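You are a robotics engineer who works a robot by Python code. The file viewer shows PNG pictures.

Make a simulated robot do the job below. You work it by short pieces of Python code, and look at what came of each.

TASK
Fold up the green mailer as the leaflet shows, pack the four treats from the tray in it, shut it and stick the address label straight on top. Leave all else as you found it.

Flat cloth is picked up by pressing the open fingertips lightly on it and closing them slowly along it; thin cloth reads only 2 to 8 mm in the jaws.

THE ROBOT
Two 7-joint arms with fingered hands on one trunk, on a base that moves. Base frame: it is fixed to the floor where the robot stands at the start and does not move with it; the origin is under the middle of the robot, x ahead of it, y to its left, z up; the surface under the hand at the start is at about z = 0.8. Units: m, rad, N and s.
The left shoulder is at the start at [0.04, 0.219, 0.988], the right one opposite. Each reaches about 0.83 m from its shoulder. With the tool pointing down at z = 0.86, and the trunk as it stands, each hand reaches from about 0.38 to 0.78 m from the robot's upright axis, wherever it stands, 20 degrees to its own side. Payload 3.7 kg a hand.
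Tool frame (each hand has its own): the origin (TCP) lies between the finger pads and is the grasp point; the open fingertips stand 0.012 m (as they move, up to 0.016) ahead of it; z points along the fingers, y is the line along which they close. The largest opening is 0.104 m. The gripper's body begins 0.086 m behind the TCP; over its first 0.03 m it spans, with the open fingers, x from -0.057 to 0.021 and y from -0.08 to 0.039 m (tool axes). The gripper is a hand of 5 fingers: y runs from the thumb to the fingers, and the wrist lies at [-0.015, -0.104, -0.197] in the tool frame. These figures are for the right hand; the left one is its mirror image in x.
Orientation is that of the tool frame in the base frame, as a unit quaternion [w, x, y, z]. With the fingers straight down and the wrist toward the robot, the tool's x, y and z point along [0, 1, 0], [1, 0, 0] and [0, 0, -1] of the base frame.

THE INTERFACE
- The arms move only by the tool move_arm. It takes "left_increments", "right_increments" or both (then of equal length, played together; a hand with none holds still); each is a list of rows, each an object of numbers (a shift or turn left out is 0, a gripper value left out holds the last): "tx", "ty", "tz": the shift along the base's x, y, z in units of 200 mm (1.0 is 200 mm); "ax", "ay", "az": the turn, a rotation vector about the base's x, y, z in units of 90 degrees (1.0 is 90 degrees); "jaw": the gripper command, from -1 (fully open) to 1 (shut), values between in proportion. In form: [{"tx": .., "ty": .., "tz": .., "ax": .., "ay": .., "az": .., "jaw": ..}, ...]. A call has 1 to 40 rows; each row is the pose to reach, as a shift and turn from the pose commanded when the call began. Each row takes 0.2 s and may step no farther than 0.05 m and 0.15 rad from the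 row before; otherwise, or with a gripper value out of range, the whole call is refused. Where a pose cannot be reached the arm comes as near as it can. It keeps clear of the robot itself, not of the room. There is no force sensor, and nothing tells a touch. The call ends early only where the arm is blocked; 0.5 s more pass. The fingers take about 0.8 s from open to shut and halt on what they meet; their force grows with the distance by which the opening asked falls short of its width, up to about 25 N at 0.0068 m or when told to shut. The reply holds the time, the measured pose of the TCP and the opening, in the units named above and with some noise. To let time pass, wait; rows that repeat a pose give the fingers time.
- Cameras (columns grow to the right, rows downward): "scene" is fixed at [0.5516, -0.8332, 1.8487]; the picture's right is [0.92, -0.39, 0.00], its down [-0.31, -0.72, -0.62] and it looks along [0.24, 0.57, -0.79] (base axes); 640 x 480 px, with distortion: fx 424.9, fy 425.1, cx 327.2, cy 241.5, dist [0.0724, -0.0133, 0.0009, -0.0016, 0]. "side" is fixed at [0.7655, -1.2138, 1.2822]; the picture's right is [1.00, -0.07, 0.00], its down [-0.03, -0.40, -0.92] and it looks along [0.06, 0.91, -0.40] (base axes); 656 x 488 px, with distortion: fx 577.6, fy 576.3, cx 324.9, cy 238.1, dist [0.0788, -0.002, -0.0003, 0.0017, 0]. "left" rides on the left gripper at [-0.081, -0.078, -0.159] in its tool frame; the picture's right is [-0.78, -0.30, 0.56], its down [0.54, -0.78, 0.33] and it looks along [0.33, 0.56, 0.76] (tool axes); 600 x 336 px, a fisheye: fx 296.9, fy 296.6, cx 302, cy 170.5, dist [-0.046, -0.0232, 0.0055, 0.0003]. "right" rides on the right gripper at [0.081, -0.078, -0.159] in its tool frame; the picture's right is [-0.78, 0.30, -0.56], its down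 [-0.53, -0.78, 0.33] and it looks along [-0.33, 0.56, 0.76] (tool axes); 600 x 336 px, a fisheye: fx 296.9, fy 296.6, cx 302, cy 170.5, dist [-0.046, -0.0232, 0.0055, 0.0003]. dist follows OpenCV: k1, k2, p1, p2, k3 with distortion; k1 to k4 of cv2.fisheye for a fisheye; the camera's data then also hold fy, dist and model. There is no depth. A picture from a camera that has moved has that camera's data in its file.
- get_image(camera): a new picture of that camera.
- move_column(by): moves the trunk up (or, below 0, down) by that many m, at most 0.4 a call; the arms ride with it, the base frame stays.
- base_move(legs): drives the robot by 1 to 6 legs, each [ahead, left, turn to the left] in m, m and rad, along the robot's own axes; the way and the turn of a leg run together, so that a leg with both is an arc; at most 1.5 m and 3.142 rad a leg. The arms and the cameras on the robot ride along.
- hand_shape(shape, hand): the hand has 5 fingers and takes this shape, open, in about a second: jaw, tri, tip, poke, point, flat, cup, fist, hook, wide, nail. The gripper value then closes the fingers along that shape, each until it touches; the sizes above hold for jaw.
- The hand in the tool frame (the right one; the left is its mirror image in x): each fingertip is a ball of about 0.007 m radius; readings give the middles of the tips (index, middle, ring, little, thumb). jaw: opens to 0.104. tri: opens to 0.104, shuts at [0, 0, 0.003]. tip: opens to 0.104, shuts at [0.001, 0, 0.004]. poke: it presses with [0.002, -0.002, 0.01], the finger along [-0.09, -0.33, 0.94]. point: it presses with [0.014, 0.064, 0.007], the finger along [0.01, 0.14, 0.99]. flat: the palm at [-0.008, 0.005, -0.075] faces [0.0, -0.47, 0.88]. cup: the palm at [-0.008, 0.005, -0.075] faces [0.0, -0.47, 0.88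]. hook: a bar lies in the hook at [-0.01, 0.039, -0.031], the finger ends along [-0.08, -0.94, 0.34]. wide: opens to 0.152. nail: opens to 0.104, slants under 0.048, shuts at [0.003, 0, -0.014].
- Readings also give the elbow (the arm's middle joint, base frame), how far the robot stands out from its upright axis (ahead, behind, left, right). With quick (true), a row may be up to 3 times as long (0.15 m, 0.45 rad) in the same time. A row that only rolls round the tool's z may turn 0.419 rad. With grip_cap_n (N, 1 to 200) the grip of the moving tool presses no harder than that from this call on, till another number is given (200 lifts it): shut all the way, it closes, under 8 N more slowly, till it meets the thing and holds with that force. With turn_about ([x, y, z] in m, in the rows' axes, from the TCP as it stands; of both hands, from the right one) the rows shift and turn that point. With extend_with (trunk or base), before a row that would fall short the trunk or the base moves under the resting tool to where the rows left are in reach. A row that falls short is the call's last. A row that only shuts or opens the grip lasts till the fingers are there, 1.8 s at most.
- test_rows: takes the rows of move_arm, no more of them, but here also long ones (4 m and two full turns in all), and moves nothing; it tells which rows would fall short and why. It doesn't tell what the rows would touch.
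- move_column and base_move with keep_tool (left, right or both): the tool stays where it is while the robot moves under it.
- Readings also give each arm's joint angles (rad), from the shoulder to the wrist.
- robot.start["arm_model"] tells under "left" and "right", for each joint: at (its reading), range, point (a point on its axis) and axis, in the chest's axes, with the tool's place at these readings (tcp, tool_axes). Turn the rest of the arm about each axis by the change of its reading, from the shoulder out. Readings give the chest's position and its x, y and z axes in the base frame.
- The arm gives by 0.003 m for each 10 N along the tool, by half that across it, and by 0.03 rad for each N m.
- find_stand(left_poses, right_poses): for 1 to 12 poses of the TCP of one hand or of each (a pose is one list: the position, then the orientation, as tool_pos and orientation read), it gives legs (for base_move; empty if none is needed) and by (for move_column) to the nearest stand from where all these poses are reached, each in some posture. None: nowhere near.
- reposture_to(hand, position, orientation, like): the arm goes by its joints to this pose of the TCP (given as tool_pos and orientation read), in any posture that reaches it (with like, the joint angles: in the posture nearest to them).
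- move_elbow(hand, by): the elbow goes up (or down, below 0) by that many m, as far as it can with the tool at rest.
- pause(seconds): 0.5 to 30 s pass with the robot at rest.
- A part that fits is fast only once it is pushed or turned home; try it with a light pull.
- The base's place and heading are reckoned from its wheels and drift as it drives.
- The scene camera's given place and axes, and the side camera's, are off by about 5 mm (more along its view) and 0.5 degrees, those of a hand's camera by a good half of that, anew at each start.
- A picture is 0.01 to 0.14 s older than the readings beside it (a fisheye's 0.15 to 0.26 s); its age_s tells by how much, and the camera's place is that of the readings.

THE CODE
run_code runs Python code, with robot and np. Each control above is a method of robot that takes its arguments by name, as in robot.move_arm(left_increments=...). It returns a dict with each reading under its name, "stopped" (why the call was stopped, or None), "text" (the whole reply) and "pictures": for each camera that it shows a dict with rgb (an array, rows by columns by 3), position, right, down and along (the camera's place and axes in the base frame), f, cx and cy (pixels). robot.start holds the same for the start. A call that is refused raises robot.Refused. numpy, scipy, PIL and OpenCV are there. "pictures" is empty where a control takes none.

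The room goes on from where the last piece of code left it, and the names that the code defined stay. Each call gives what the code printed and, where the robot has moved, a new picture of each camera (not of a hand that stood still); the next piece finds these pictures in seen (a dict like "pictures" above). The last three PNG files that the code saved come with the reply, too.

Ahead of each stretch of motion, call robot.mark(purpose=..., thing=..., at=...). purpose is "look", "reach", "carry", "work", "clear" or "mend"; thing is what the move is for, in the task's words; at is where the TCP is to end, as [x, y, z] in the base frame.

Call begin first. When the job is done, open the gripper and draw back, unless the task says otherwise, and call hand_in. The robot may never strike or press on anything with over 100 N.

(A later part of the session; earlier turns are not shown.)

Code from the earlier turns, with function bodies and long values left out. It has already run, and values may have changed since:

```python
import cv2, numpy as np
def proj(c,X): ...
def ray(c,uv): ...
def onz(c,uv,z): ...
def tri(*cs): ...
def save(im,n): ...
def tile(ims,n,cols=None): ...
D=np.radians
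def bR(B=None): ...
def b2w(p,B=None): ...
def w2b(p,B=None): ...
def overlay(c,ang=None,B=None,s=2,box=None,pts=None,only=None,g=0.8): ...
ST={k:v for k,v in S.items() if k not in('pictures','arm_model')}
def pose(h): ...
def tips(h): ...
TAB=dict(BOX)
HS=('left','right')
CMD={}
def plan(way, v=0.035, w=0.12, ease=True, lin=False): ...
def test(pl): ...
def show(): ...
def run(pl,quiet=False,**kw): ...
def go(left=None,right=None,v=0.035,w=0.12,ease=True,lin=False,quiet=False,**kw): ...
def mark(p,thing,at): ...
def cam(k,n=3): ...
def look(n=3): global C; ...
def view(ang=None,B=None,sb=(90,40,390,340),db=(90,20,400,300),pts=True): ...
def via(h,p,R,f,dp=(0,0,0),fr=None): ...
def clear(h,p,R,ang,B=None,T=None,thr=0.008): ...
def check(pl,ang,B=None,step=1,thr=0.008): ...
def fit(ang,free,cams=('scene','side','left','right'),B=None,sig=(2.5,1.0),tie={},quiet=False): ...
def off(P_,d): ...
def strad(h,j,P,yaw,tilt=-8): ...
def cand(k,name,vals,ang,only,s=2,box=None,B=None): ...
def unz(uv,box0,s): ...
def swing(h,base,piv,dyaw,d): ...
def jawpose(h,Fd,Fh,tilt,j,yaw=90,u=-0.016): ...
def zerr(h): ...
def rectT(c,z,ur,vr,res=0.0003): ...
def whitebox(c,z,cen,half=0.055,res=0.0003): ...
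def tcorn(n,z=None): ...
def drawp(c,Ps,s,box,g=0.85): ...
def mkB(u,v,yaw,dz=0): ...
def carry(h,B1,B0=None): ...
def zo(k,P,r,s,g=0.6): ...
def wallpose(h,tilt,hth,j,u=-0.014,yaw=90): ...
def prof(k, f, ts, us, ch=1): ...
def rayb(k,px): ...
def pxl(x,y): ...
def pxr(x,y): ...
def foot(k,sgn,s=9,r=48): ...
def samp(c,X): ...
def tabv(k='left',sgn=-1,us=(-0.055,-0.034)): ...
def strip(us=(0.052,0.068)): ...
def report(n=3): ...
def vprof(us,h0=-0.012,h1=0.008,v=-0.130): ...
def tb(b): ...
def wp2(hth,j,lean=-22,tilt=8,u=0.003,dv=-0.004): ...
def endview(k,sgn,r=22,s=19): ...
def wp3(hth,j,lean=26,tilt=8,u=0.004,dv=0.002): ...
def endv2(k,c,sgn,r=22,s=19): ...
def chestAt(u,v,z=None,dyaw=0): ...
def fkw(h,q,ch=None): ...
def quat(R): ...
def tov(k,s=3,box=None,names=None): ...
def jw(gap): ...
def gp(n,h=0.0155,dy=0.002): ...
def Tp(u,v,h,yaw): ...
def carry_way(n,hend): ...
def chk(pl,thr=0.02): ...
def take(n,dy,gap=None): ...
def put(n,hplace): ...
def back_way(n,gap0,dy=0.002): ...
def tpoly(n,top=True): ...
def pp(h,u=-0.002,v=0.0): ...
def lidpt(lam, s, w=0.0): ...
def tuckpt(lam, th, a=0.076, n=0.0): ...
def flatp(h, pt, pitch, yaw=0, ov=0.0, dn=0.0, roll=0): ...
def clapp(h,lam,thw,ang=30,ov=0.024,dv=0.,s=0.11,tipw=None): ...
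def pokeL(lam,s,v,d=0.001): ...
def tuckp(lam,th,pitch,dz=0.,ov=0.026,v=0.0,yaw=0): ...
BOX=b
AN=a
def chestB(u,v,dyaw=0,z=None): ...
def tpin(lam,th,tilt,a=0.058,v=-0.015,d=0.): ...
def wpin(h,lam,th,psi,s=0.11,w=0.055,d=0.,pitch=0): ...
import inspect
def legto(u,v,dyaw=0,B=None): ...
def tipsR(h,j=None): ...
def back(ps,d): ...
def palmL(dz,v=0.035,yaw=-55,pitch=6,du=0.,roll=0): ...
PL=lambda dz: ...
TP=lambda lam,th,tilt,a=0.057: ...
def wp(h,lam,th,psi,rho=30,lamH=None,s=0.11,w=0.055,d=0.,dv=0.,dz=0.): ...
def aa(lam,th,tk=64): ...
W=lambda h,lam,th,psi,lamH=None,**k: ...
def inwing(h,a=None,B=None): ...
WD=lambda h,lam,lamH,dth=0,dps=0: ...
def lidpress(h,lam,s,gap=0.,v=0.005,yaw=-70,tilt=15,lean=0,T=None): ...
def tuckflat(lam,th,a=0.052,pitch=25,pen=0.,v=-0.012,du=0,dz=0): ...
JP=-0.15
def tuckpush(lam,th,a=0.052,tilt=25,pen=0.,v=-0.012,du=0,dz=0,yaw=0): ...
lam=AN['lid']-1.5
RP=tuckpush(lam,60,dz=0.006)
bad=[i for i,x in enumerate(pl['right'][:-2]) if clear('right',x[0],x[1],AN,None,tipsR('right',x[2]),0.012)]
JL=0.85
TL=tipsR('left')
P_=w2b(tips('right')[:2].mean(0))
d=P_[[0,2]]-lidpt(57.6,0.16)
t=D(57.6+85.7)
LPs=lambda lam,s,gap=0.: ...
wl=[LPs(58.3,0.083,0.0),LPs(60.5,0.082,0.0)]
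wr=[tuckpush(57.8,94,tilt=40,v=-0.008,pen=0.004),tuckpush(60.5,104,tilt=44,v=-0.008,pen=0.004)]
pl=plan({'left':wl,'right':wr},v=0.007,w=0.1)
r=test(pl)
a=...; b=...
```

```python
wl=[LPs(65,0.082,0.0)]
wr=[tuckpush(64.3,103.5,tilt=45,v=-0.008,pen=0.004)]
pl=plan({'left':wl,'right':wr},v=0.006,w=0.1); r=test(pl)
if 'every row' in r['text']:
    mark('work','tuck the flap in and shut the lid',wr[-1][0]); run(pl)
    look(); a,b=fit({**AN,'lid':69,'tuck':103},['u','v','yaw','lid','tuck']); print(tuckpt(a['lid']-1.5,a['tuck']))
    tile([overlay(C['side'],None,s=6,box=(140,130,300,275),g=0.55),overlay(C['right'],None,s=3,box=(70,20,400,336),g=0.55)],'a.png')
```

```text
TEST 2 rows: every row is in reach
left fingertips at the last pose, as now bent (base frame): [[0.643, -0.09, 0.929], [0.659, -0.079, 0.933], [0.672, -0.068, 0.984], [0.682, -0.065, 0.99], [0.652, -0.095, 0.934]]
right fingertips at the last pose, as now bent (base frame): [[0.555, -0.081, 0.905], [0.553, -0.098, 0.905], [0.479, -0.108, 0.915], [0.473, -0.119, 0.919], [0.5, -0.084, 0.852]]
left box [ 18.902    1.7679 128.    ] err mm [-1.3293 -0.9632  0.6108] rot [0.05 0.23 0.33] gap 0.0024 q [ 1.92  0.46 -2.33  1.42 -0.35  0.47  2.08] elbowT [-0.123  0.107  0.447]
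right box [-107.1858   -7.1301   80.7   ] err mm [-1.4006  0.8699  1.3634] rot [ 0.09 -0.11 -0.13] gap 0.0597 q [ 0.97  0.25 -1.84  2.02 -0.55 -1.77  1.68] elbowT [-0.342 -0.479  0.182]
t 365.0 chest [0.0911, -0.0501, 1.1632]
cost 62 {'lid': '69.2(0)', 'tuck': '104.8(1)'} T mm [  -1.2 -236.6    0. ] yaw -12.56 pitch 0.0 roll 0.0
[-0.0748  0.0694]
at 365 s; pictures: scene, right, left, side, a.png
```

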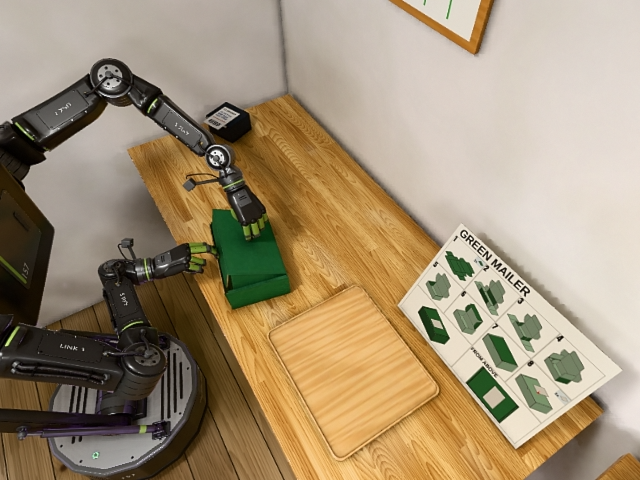

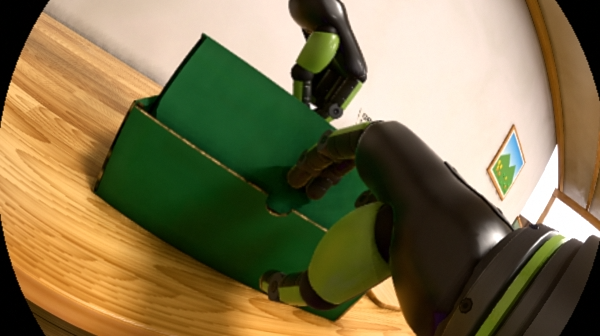

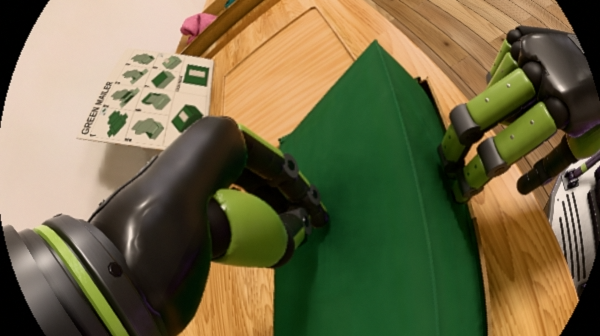

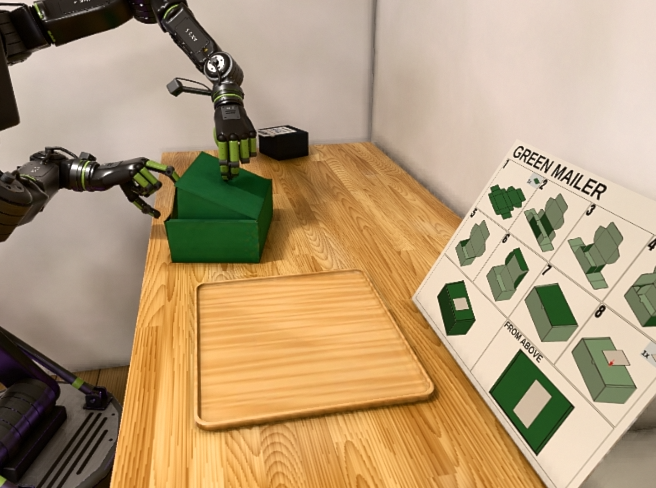

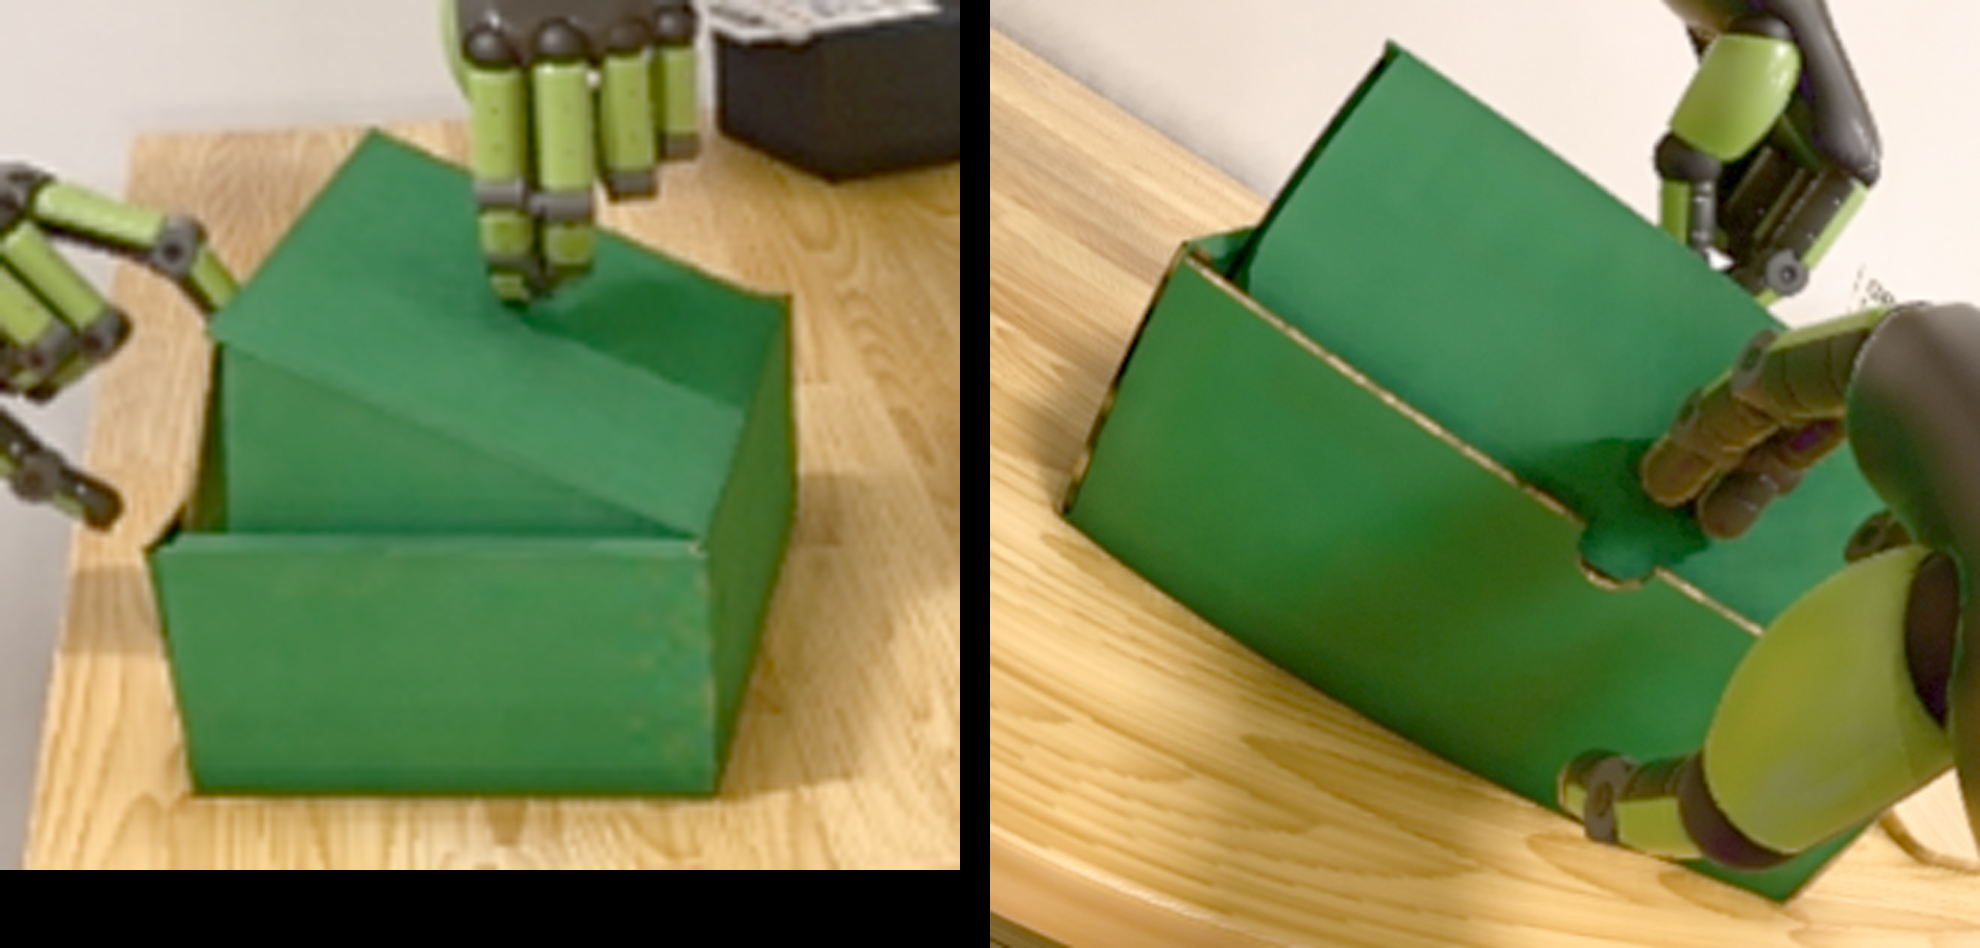

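```python
BOX.update(b); AN.update(a)
p0,R0=CMD['right']
wr=[(p0+bR()@[-0.012,0,0.003],R0),(p0+bR()@[-0.028,-0.008,0.018],R0),(p0+bR()@[-0.03,-0.025,0.05],R0)]
wl=[LPs(65.6,0.082),LPs(73,0.083),LPs(86,0.085)]
pl=plan({'left':wl,'right':wr},v=0.011,w=0.1); r=test(pl)
if 'every row' in r['text']:
    mark('work','press the lid shut',wl[-1][0]); run(pl)
    print(np.array(ST['left_fingertips'])[[0,1,4]])
    look(); a,b=fit({**AN,'lid':88,'tuck':92},['u','v','yaw','lid'])
    tile([overlay(C['side'],None,s=6,box=(140,130,300,275),g=0.55),overlay(C['right'],None,s=3,box=(70,20,400,336),g=0.55)],'a.png')
```

```text
TEST 8 rows: every row is in reach
left fingertips at the last pose, as now bent (base frame): [[0.632, -0.089, 0.901], [0.649, -0.079, 0.905], [0.661, -0.068, 0.956], [0.672, -0.064, 0.962], [0.641, -0.094, 0.906]]
right fingertips at the last pose, as now bent (base frame): [[0.523, -0.103, 0.955], [0.521, -0.12, 0.955], [0.448, -0.131, 0.965], [0.441, -0.141, 0.969], [0.469, -0.107, 0.902]]
left box [  6.0817   2.4226 101.9   ] err mm [-0.6746 -0.3086  2.4605] rot [0.07 0.11 0.23] gap 0.0025 q [ 1.87  0.46 -2.34  1.46 -0.36  0.41  2.06] elbowT [-0.12   0.106  0.434]
right box [-139.7787  -32.1491  130.7   ] err mm [-1.1232  0.5283  1.3634] rot [ 0.11  0.08 -0.21] gap 0.0597 q [ 0.86  0.34 -1.66  2.25 -0.63 -1.81  1.43] elbowT [-0.377 -0.495  0.161]
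t 367.1 chest [0.0923, -0.0497, 1.1635]
[[-0.0073  0.001   0.0013]
 [ 0.0103 -0.0037 -0.0043]
 [-0.0001  0.0096 -0.0044]]
cost 98 {'lid': '87.3(0)'} T mm [  -1.3 -236.9    0. ] yaw -12.62 pitch 0.0 roll 0.0
at 367 s; pictures: scene, right, left, side, a.png
```

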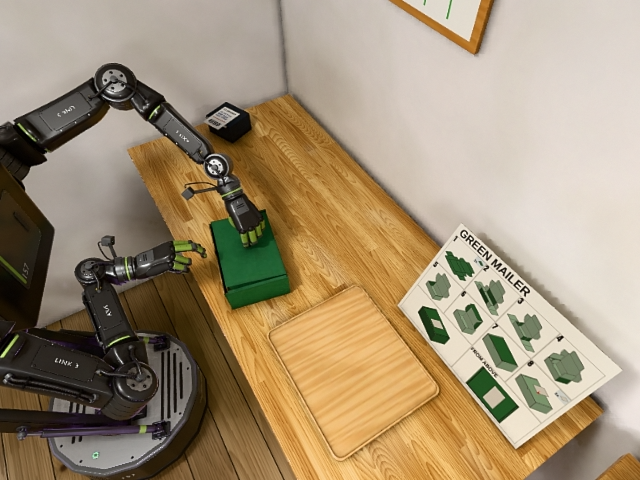

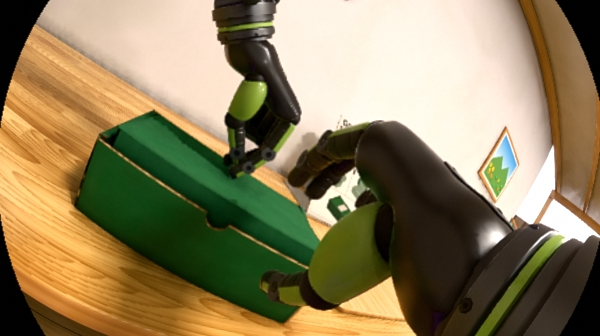

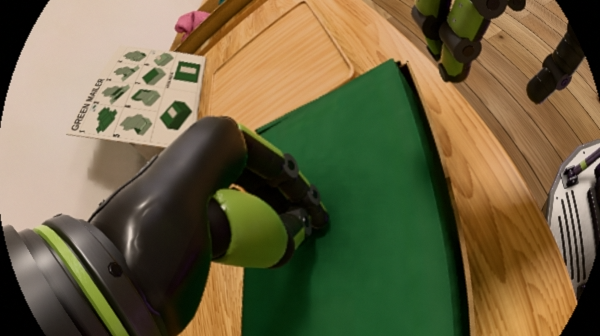

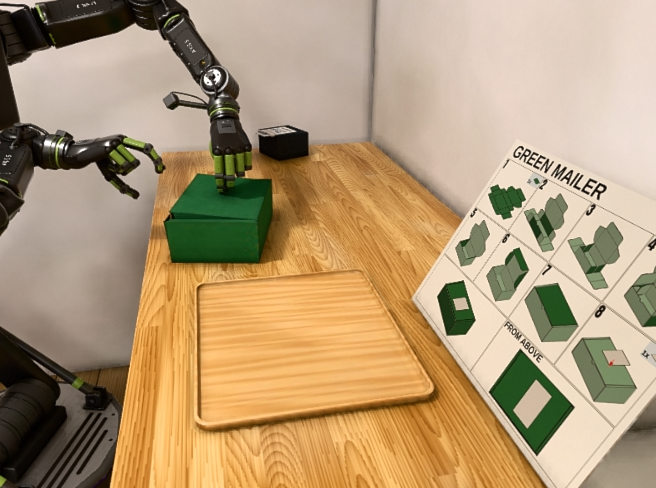

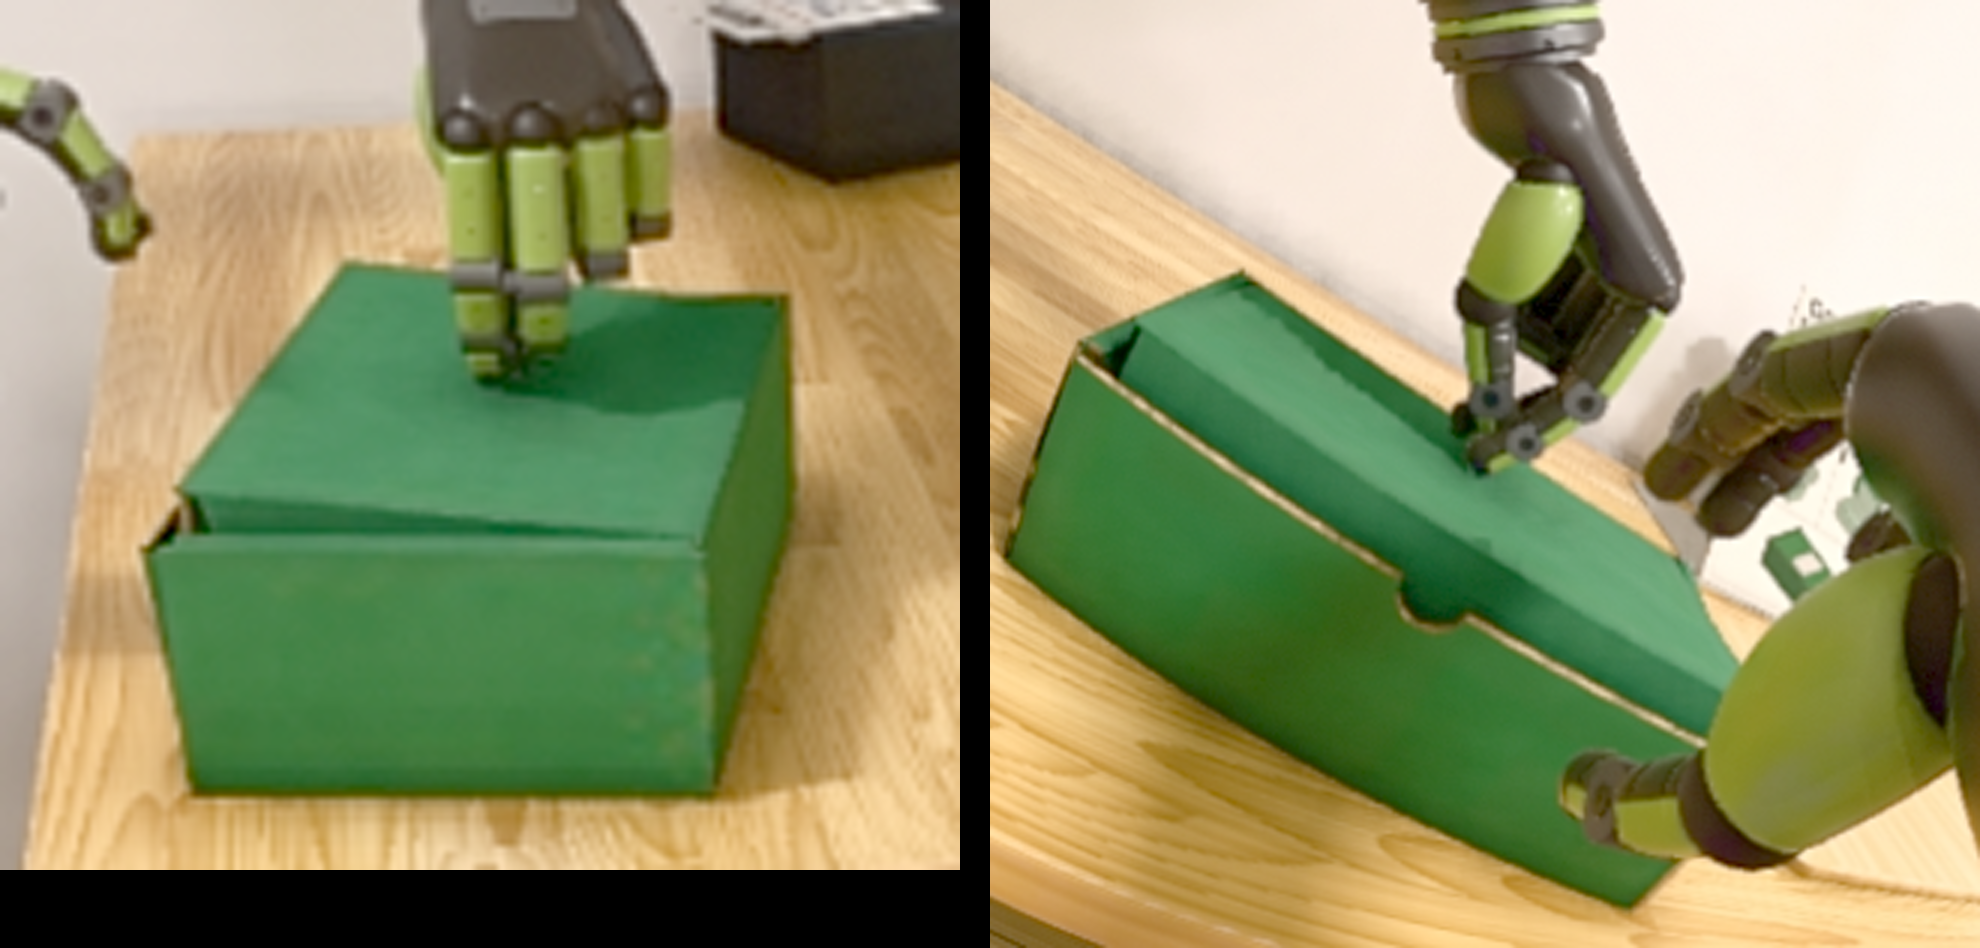

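```python
mark('work','press the lid shut',LPs(92,0.086)[0])
go(left=[LPs(92,0.086)],v=0.005)
print(np.array(ST['left_fingertips'])[[0,1,4]])
look(); a,b=fit({**AN,'lid':91,'tuck':90},['u','v','yaw','lid'])
tile([overlay(C['side'],None,s=6,box=(140,130,300,275),g=0.55),overlay(C['right'],None,s=3,box=(70,20,400,336),g=0.55)],'a.png')
```

```text
left box [ 2.8829  2.2881 92.9   ] err mm [-1.8291 -0.4431  2.3757] rot [0.07 0.11 0.23] gap 0.0025 q [ 1.86  0.46 -2.34  1.46 -0.37  0.39  2.05] elbowT [-0.12   0.107  0.431]
right box [-139.786   -32.0494  130.7   ] err mm [-1.1305  0.6281  1.3634] rot [0.2  0.08 0.01] gap 0.0597 q [ 0.86  0.34 -1.66  2.25 -0.63 -1.81  1.43] elbowT [-0.377 -0.495  0.161]
t 367.9 chest [0.0923, -0.0496, 1.1635]
[[-0.0073  0.001   0.0013]
 [ 0.0103 -0.0037 -0.0043]
 [-0.0001  0.0096 -0.0044]]
cost 115 {'lid': '99.2(1)'} T mm [  -0.4 -236.     0. ] yaw -12.81 pitch 0.0 roll 0.0
at 368 s; pictures: scene, left, side, a.png
```

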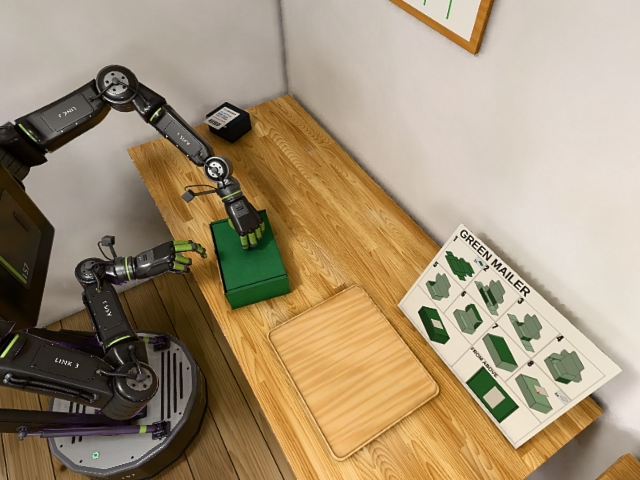

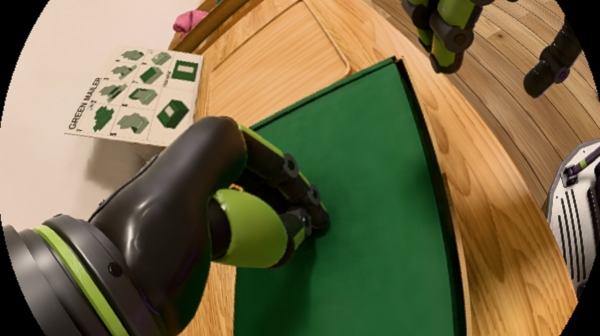

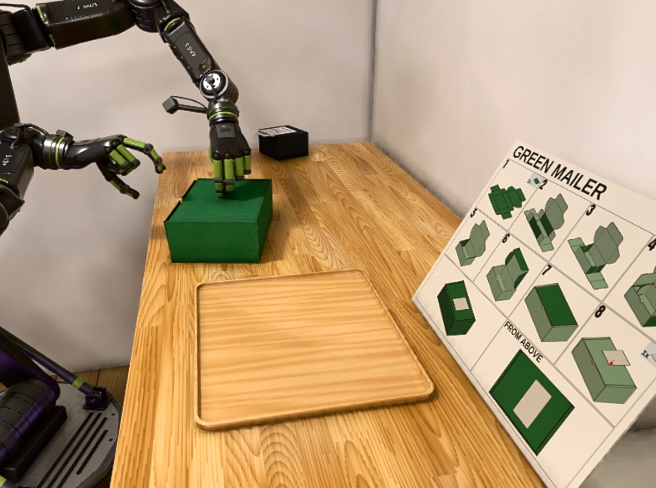

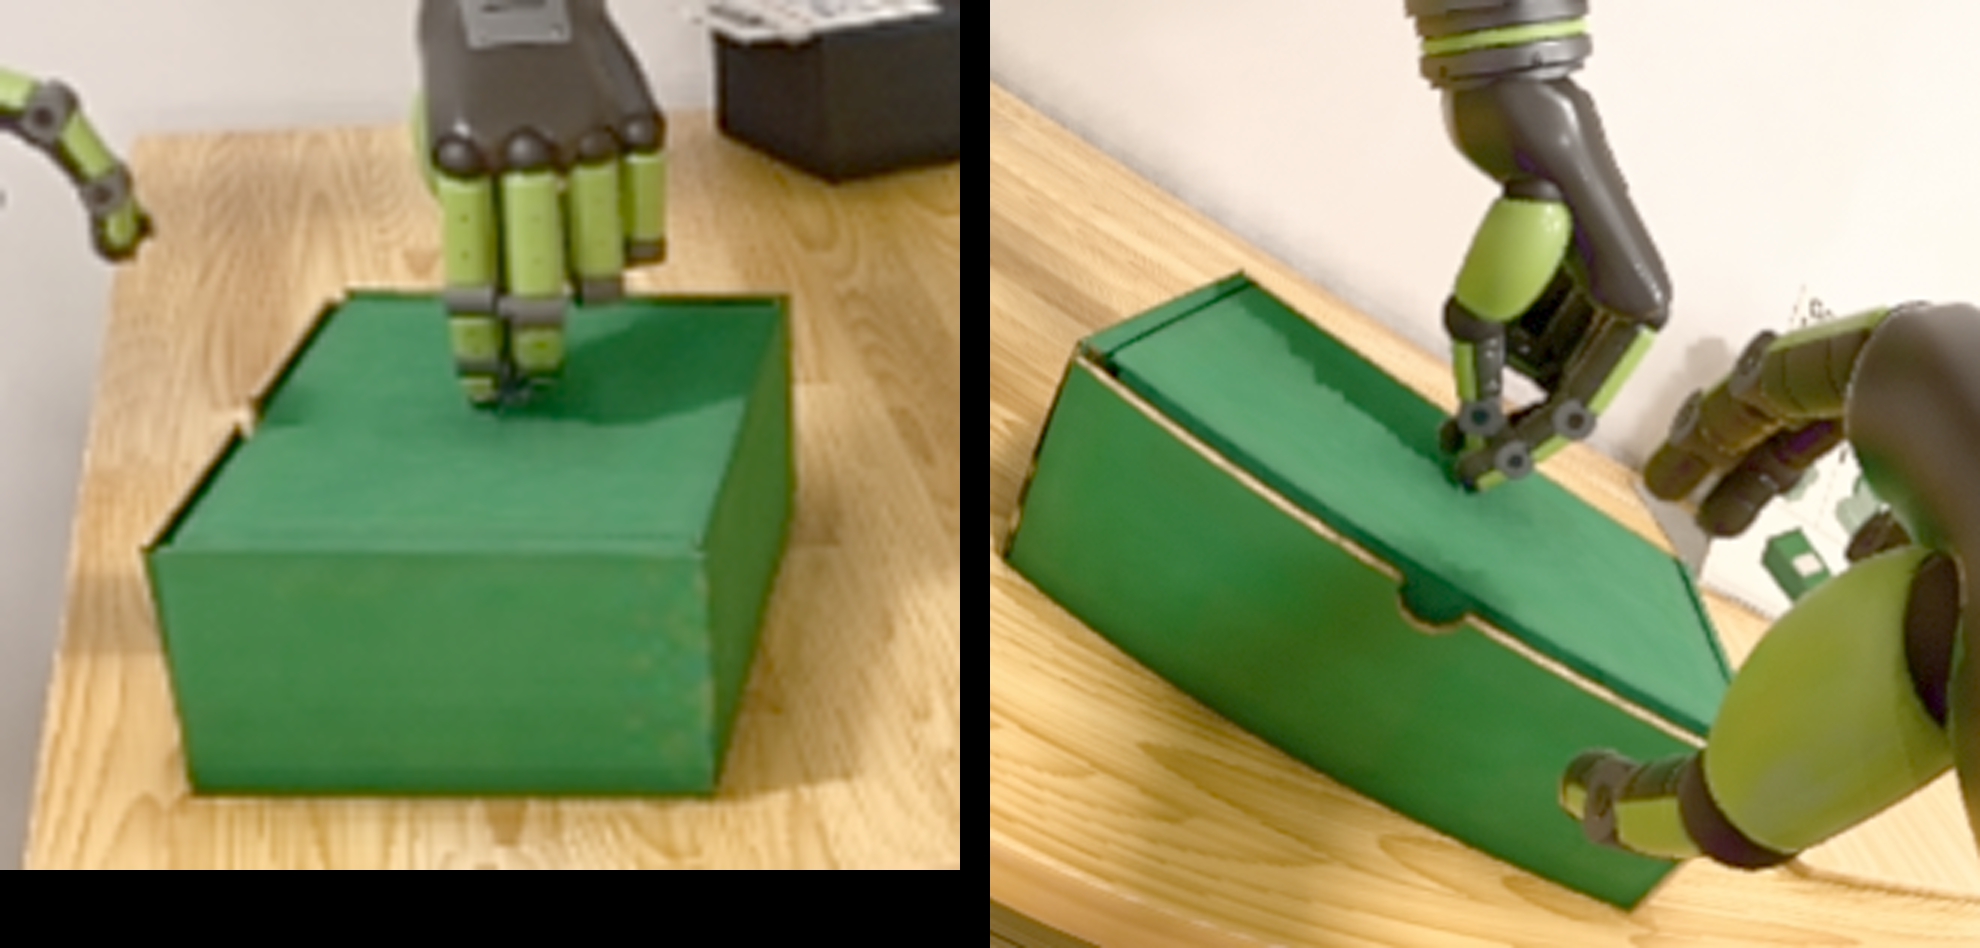

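```python
BOX.update(b); AN.update(lid=92.5,tuck=90)
look(8)
tile([overlay(C['scene'],None,s=12,box=(195,92,265,152),g=0.6),overlay(C['side'],None,s=12,box=(245,112,320,170),g=0.6)],'a.png')
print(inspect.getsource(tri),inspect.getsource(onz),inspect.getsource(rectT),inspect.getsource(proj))
```

```text
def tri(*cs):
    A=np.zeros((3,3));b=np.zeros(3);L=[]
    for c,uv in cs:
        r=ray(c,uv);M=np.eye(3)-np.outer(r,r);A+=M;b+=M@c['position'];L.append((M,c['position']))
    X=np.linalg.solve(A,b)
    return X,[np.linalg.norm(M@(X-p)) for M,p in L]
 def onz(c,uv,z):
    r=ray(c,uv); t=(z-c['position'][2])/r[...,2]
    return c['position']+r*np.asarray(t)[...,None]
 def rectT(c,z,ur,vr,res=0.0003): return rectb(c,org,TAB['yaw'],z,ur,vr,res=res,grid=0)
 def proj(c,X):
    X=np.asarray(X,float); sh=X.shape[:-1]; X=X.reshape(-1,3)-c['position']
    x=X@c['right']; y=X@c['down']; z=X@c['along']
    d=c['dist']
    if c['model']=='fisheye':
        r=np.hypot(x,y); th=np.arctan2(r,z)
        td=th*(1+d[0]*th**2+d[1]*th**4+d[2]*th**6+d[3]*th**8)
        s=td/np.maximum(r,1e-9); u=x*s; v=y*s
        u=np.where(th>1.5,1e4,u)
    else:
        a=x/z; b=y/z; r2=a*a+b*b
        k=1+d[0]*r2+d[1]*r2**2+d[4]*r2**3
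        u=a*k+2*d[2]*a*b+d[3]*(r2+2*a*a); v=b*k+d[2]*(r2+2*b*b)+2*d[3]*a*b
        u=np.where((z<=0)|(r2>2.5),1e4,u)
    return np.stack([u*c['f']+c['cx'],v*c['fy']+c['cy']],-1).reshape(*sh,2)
at 368 s; pictures: a.png
```

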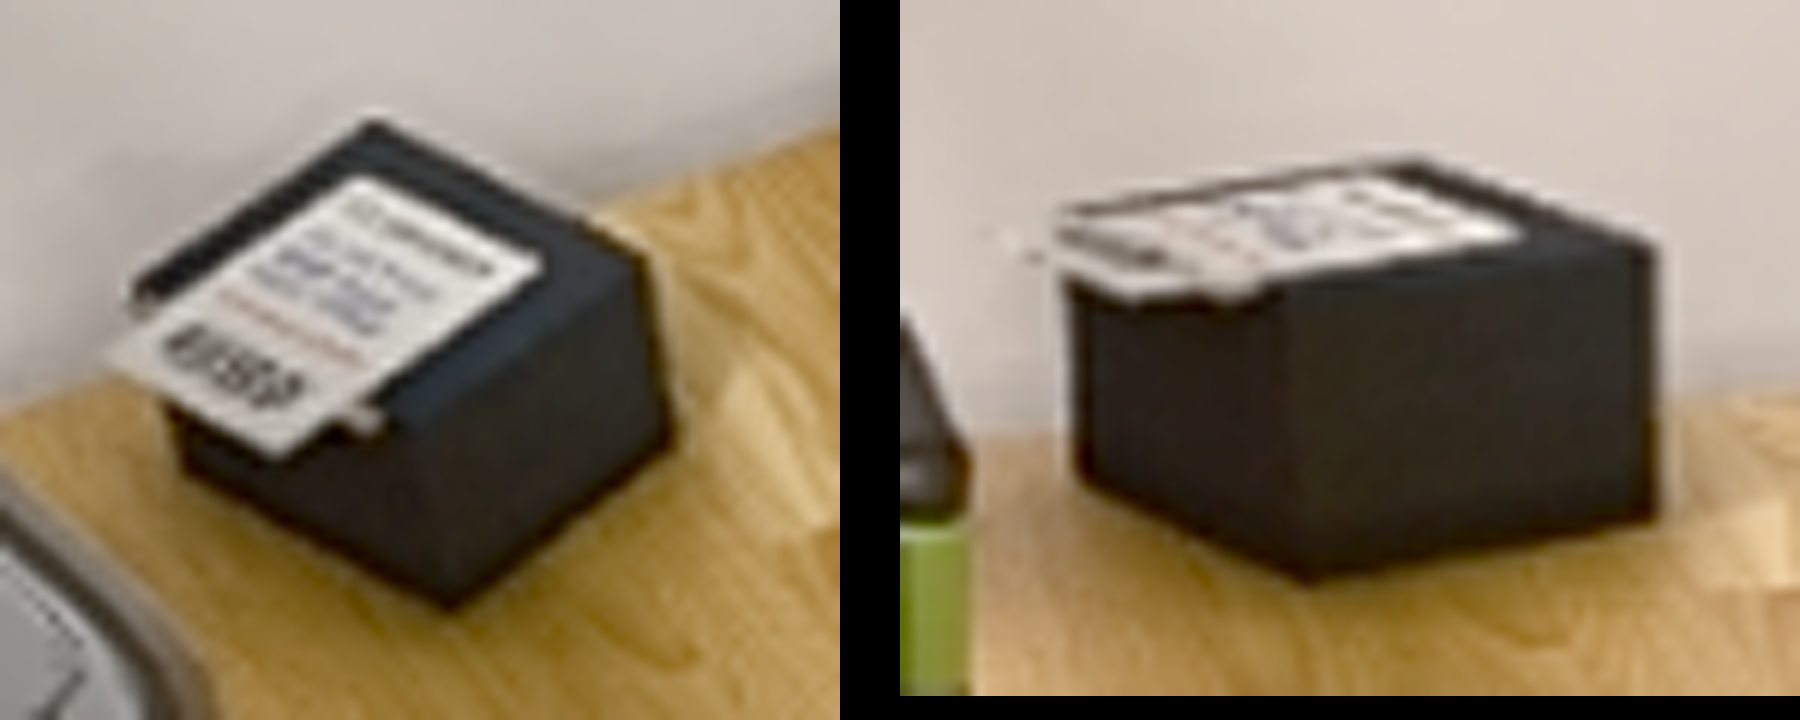

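```python
sp=lambda x,y:np.array([195+x/12-0.5,92+y/12-0.5]); dp=lambda x,y:np.array([245+(x-900)/12-0.5,112+y/12-0.5])
pts={'lab far-left':((357,172),(1385,172)),'lab far-right':((548,265),(1530,236)),'lab near-right':((277,460),(1130,302)),'lab near-left':((102,355),(1000,238)),
 'blk top far-left':((372,118),(1415,158)),'blk top far-right':((642,258),(1655,247)),'blk top near-right':((408,435),(1282,312)),'blk bot near-right':((452,612),(1305,584)),'blk bot far-right':((677,443),(1660,520)),'blk bot near-left':((182,470),(1075,480)),'bar right':((368,425),(1235,298))}
LP_={}
for n,(s,d) in pts.items():
    X,e=tri((C['scene'],sp(*s)),(C['side'],dp(*d))); LP_[n]=X; print('%-20s'%n,(w2b(X,TAB)*1000).round(1),'z %.4f'%X[2],np.round(np.array(e)*1000,1))
k=['lab far-left','lab far-right','lab near-right','lab near-left']
for z in(0.872,0.876,0.880):
    Q=np.array([w2b(onz(C['scene'],sp(*pts[n][0]),z),TAB)[:2] for n in k]); e=np.roll(Q,-1,0)-Q
    print(z,(Q*1000).round(0).tolist(),(np.linalg.norm(e,axis=1)*1000).round(1),np.degrees(np.arctan2(e[:,1],e[:,0])).round(1))
im=rectT(C['scene'],0.876,(0.05,0.32),(0.28,0.52),0.0003); save(im,'a.png')
```

```text
lab far-left         [220.7 425.4  73.3] z 0.8748 [2.1 2.1]
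lab far-right        [248.9 351.2  73. ] z 0.8745 [0.4 0.4]
lab near-right       [141.6 309.2  70.7] z 0.8722 [0.7 0.7]
lab near-left        [116.9 382.8  70.5] z 0.8720 [1. 1.]
blk top far-left     [234.6 450.8  71.6] z 0.8731 [0.2 0.2]
blk top far-right    [278.4 344.2  70. ] z 0.8715 [1. 1.]
blk top near-right   [179.3 302.7  68.5] z 0.8700 [0.6 0.6]
blk bot near-right   [182.6 306.5  -1.7] z 0.7998 [0.2 0.2]
blk bot far-right    [279.6 345.6  -1.1] z 0.8004 [0.7 0.7]
blk bot near-left    [137.3 412.7  -0.6] z 0.8009 [0.4 0.4]
bar right            [169.3 309.7  71. ] z 0.8725 [1.3 1.3]
0.872 [[220.0, 429.0], [251.0, 355.0], [141.0, 309.0], [116.0, 382.0]] [ 80.1 118.7  77.4 113.5] [ -67.2 -157.4  108.9   24. ]
0.876 [[218.0, 423.0], [249.0, 349.0], [140.0, 304.0], [115.0, 377.0]] [ 79.7 118.2  77.1 113. ] [ -67.2 -157.4  108.9   24. ]
0.88 [[216.0, 417.0], [247.0, 344.0], [138.0, 299.0], [113.0, 371.0]] [ 79.4 117.7  76.8 112.5] [ -67.2 -157.4  108.9   24. ]
at 368 s; pictures: a.png
```

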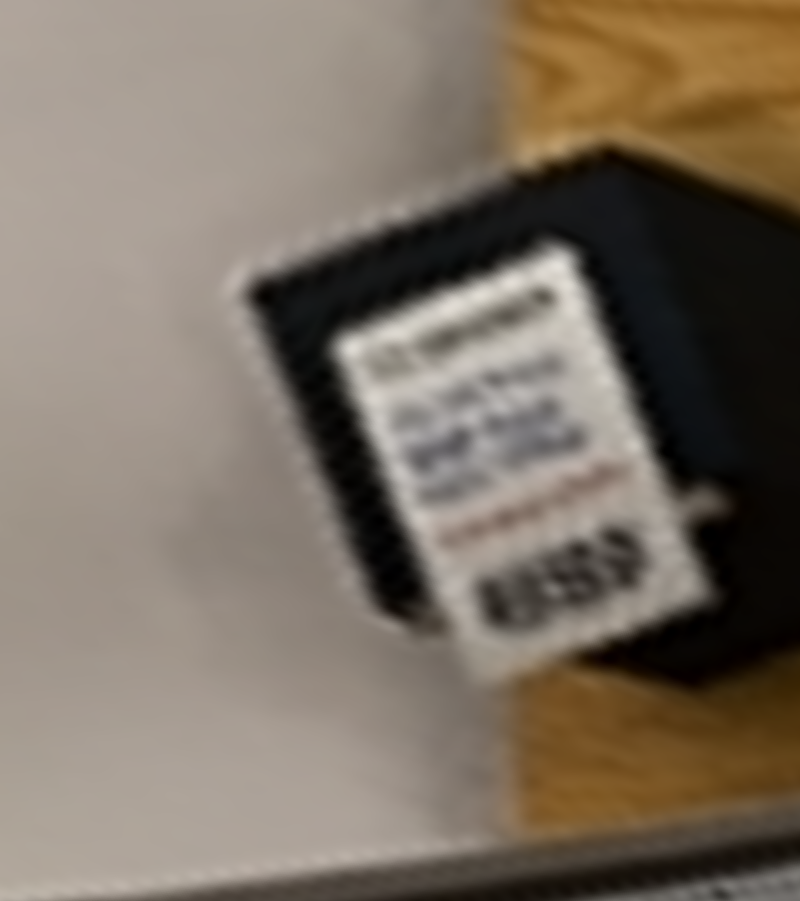

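```python
cs=cam('side',12); cc=cam('scene',12)
tile([overlay(cs,None,s=5,box=(420,260,640,450),g=0.8),overlay(cc,None,s=5,box=(405,280,575,440),g=0.8)],'a.png')
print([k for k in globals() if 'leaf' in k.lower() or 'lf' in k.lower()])
```

```text
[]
at 368 s; pictures: none, as the robot has not moved
```

```python
save(overlay(cs,None,s=6,box=(420,200,656,450),g=0.8),'a.png'); save(overlay(cc,None,s=8,box=(405,280,575,440),g=0.8),'b.png')
```

```text
at 368 s; pictures: a.png, b.png
```

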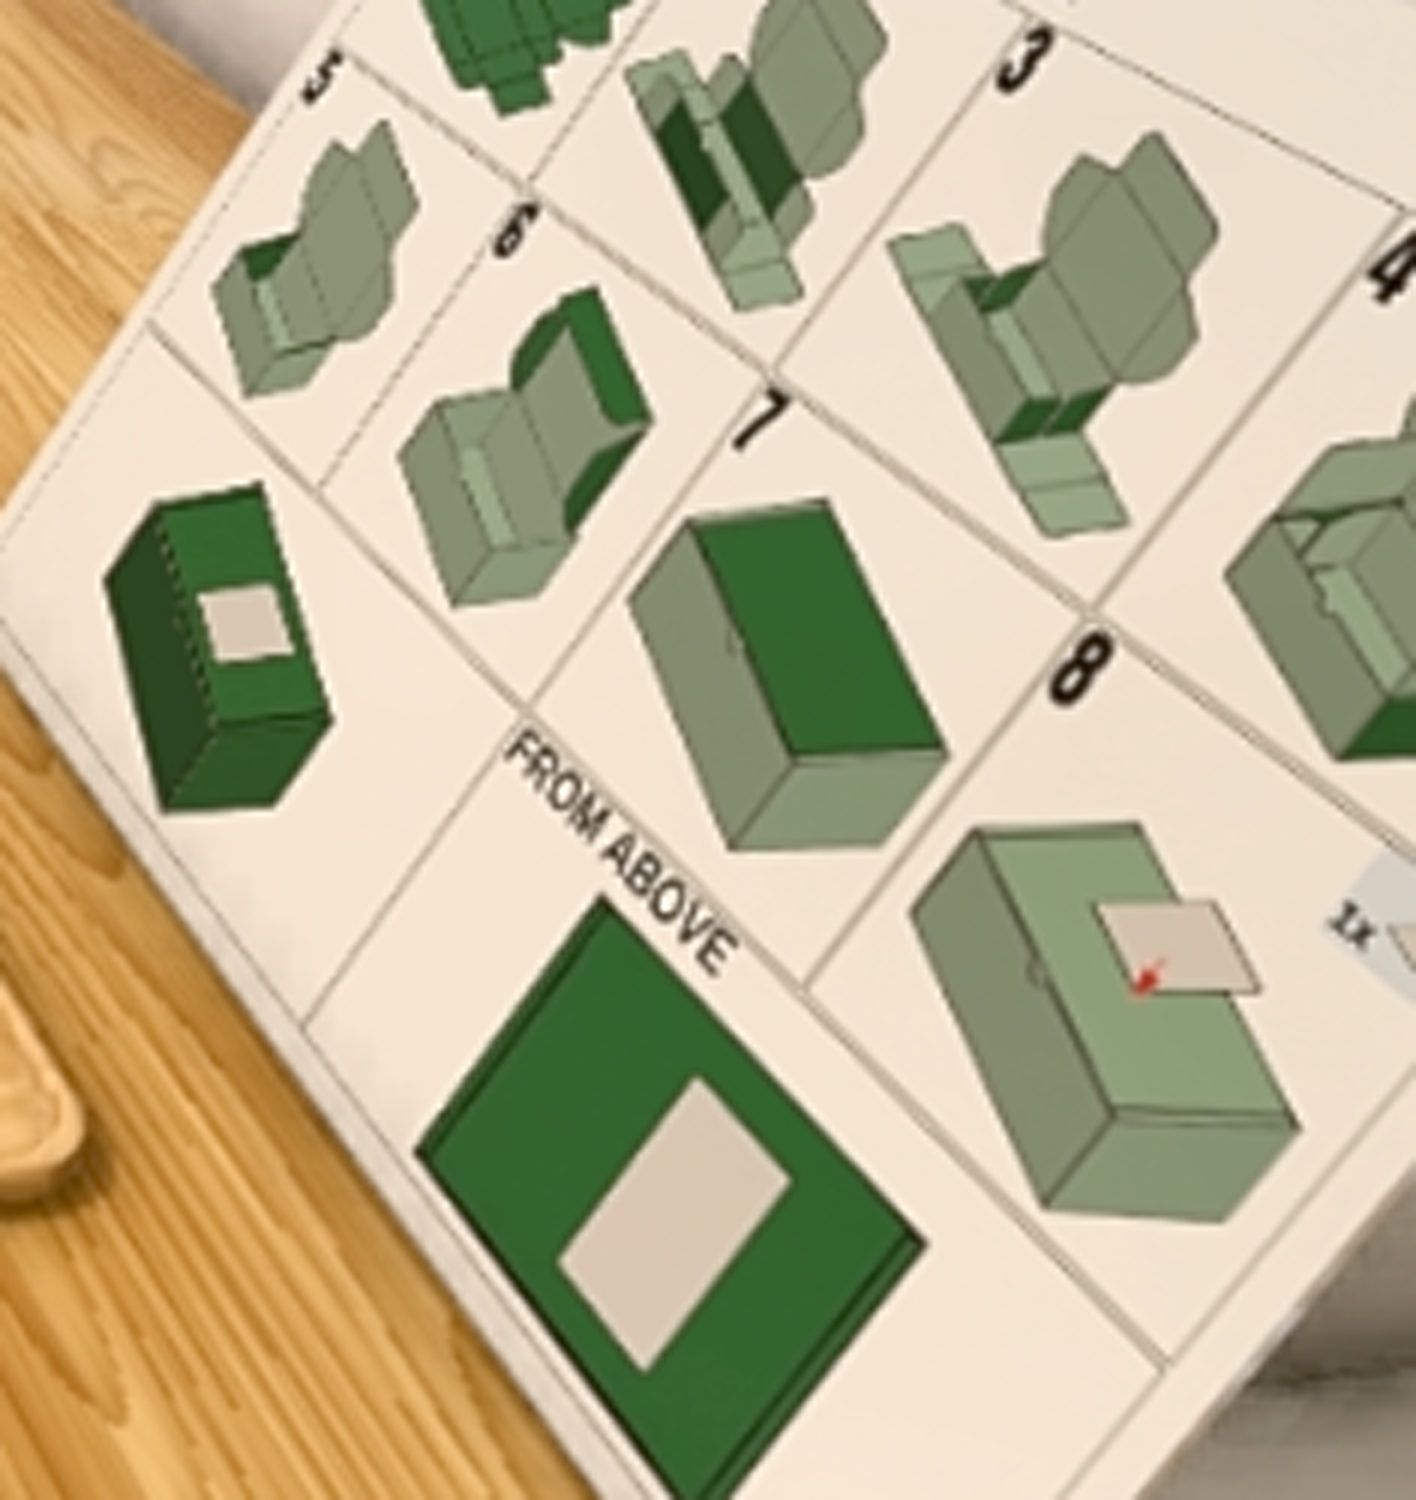

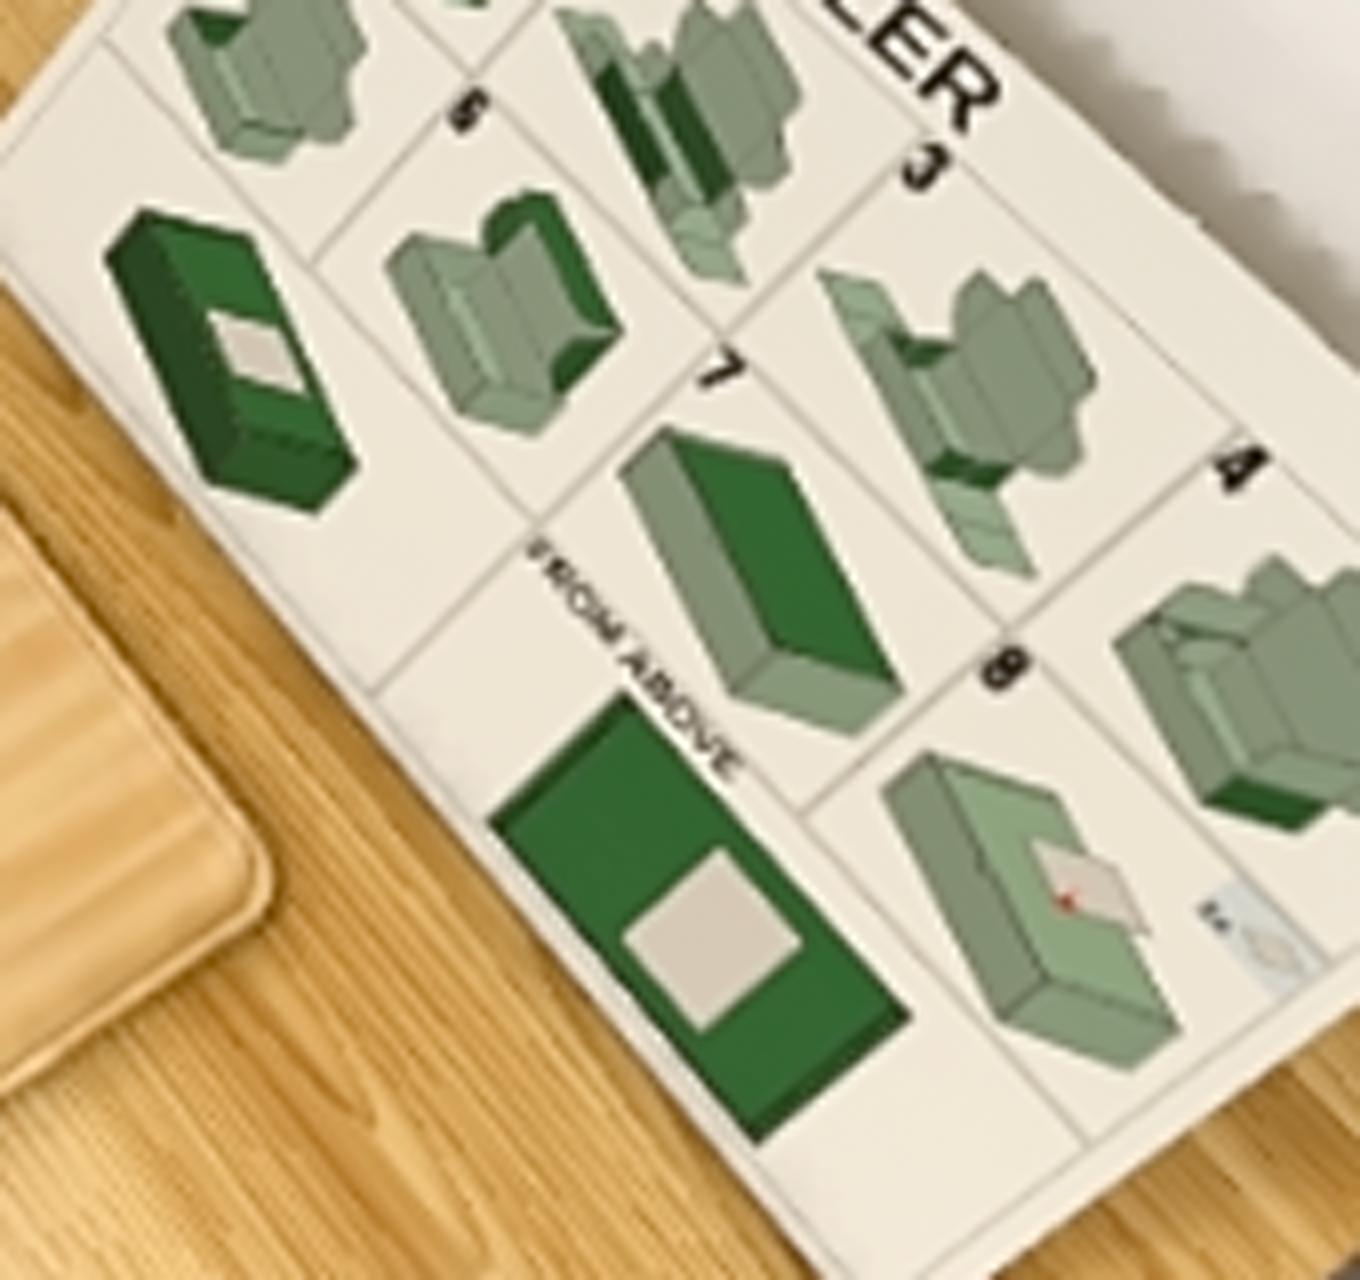

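```python
def hom(c,box,s,quad,lab,dims):
    und=lambda P:np.array([(lambda r:[r@c['right']/(r@c['along']),r@c['down']/(r@c['along'])])(ray(c,np.array([box[0]+x/s-0.5,box[1]+y/s-0.5]))) for x,y in P],np.float32)
    H=cv2.getPerspectiveTransform(und(quad),np.array([[dims[0],dims[1]],[dims[0],-dims[1]],[-dims[0],-dims[1]],[-dims[0],dims[1]]],np.float32))
    Q=cv2.perspectiveTransform(und(lab)[None],H)[0]; print(Q.round(1).tolist(),'centre',Q.mean(0).round(1))
# corners: rear-left, rear-right, front-right, front-left ; result (u,v) in mm
hom(cc,(405,280),8,[(626,690),(912,1017),(757,1145),(487,822)],[(722,848),(803,941),(703,1034),(621,938)],(84,131.5))
hom(cs,(420,200),6,[(603,897),(928,1243),(706,1528),(414,1153)],[(698,1077),(793,1181),(645,1374),(556,1262)],(84,131.5))
hom(cs,(420,200),6,[(263,484),(335,718),(217,730),(158,502)],[(273,584),(295,657),(219,662),(199,592)],(84,131.5))
```

```text
[[57.400001525878906, 18.100000381469727], [57.599998474121094, -56.400001525878906], [-58.099998474121094, -59.599998474121094], [-58.900001525878906, 18.299999237060547]] centre [ -0.5 -19.9]
[[57.099998474121094, 19.0], [57.20000076293945, -57.79999923706055], [-60.29999923706055, -57.79999923706055], [-60.099998474121094, 20.200000762939453]] centre [ -1.5 -19.1]
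[[54.599998474121094, 15.899999618530273], [54.79999923706055, -65.19999694824219], [-55.20000076293945, -60.79999923706055], [-57.099998474121094, 18.700000762939453]] centre [ -0.7 -22.9]
at 368 s; pictures: none, as the robot has not moved
```

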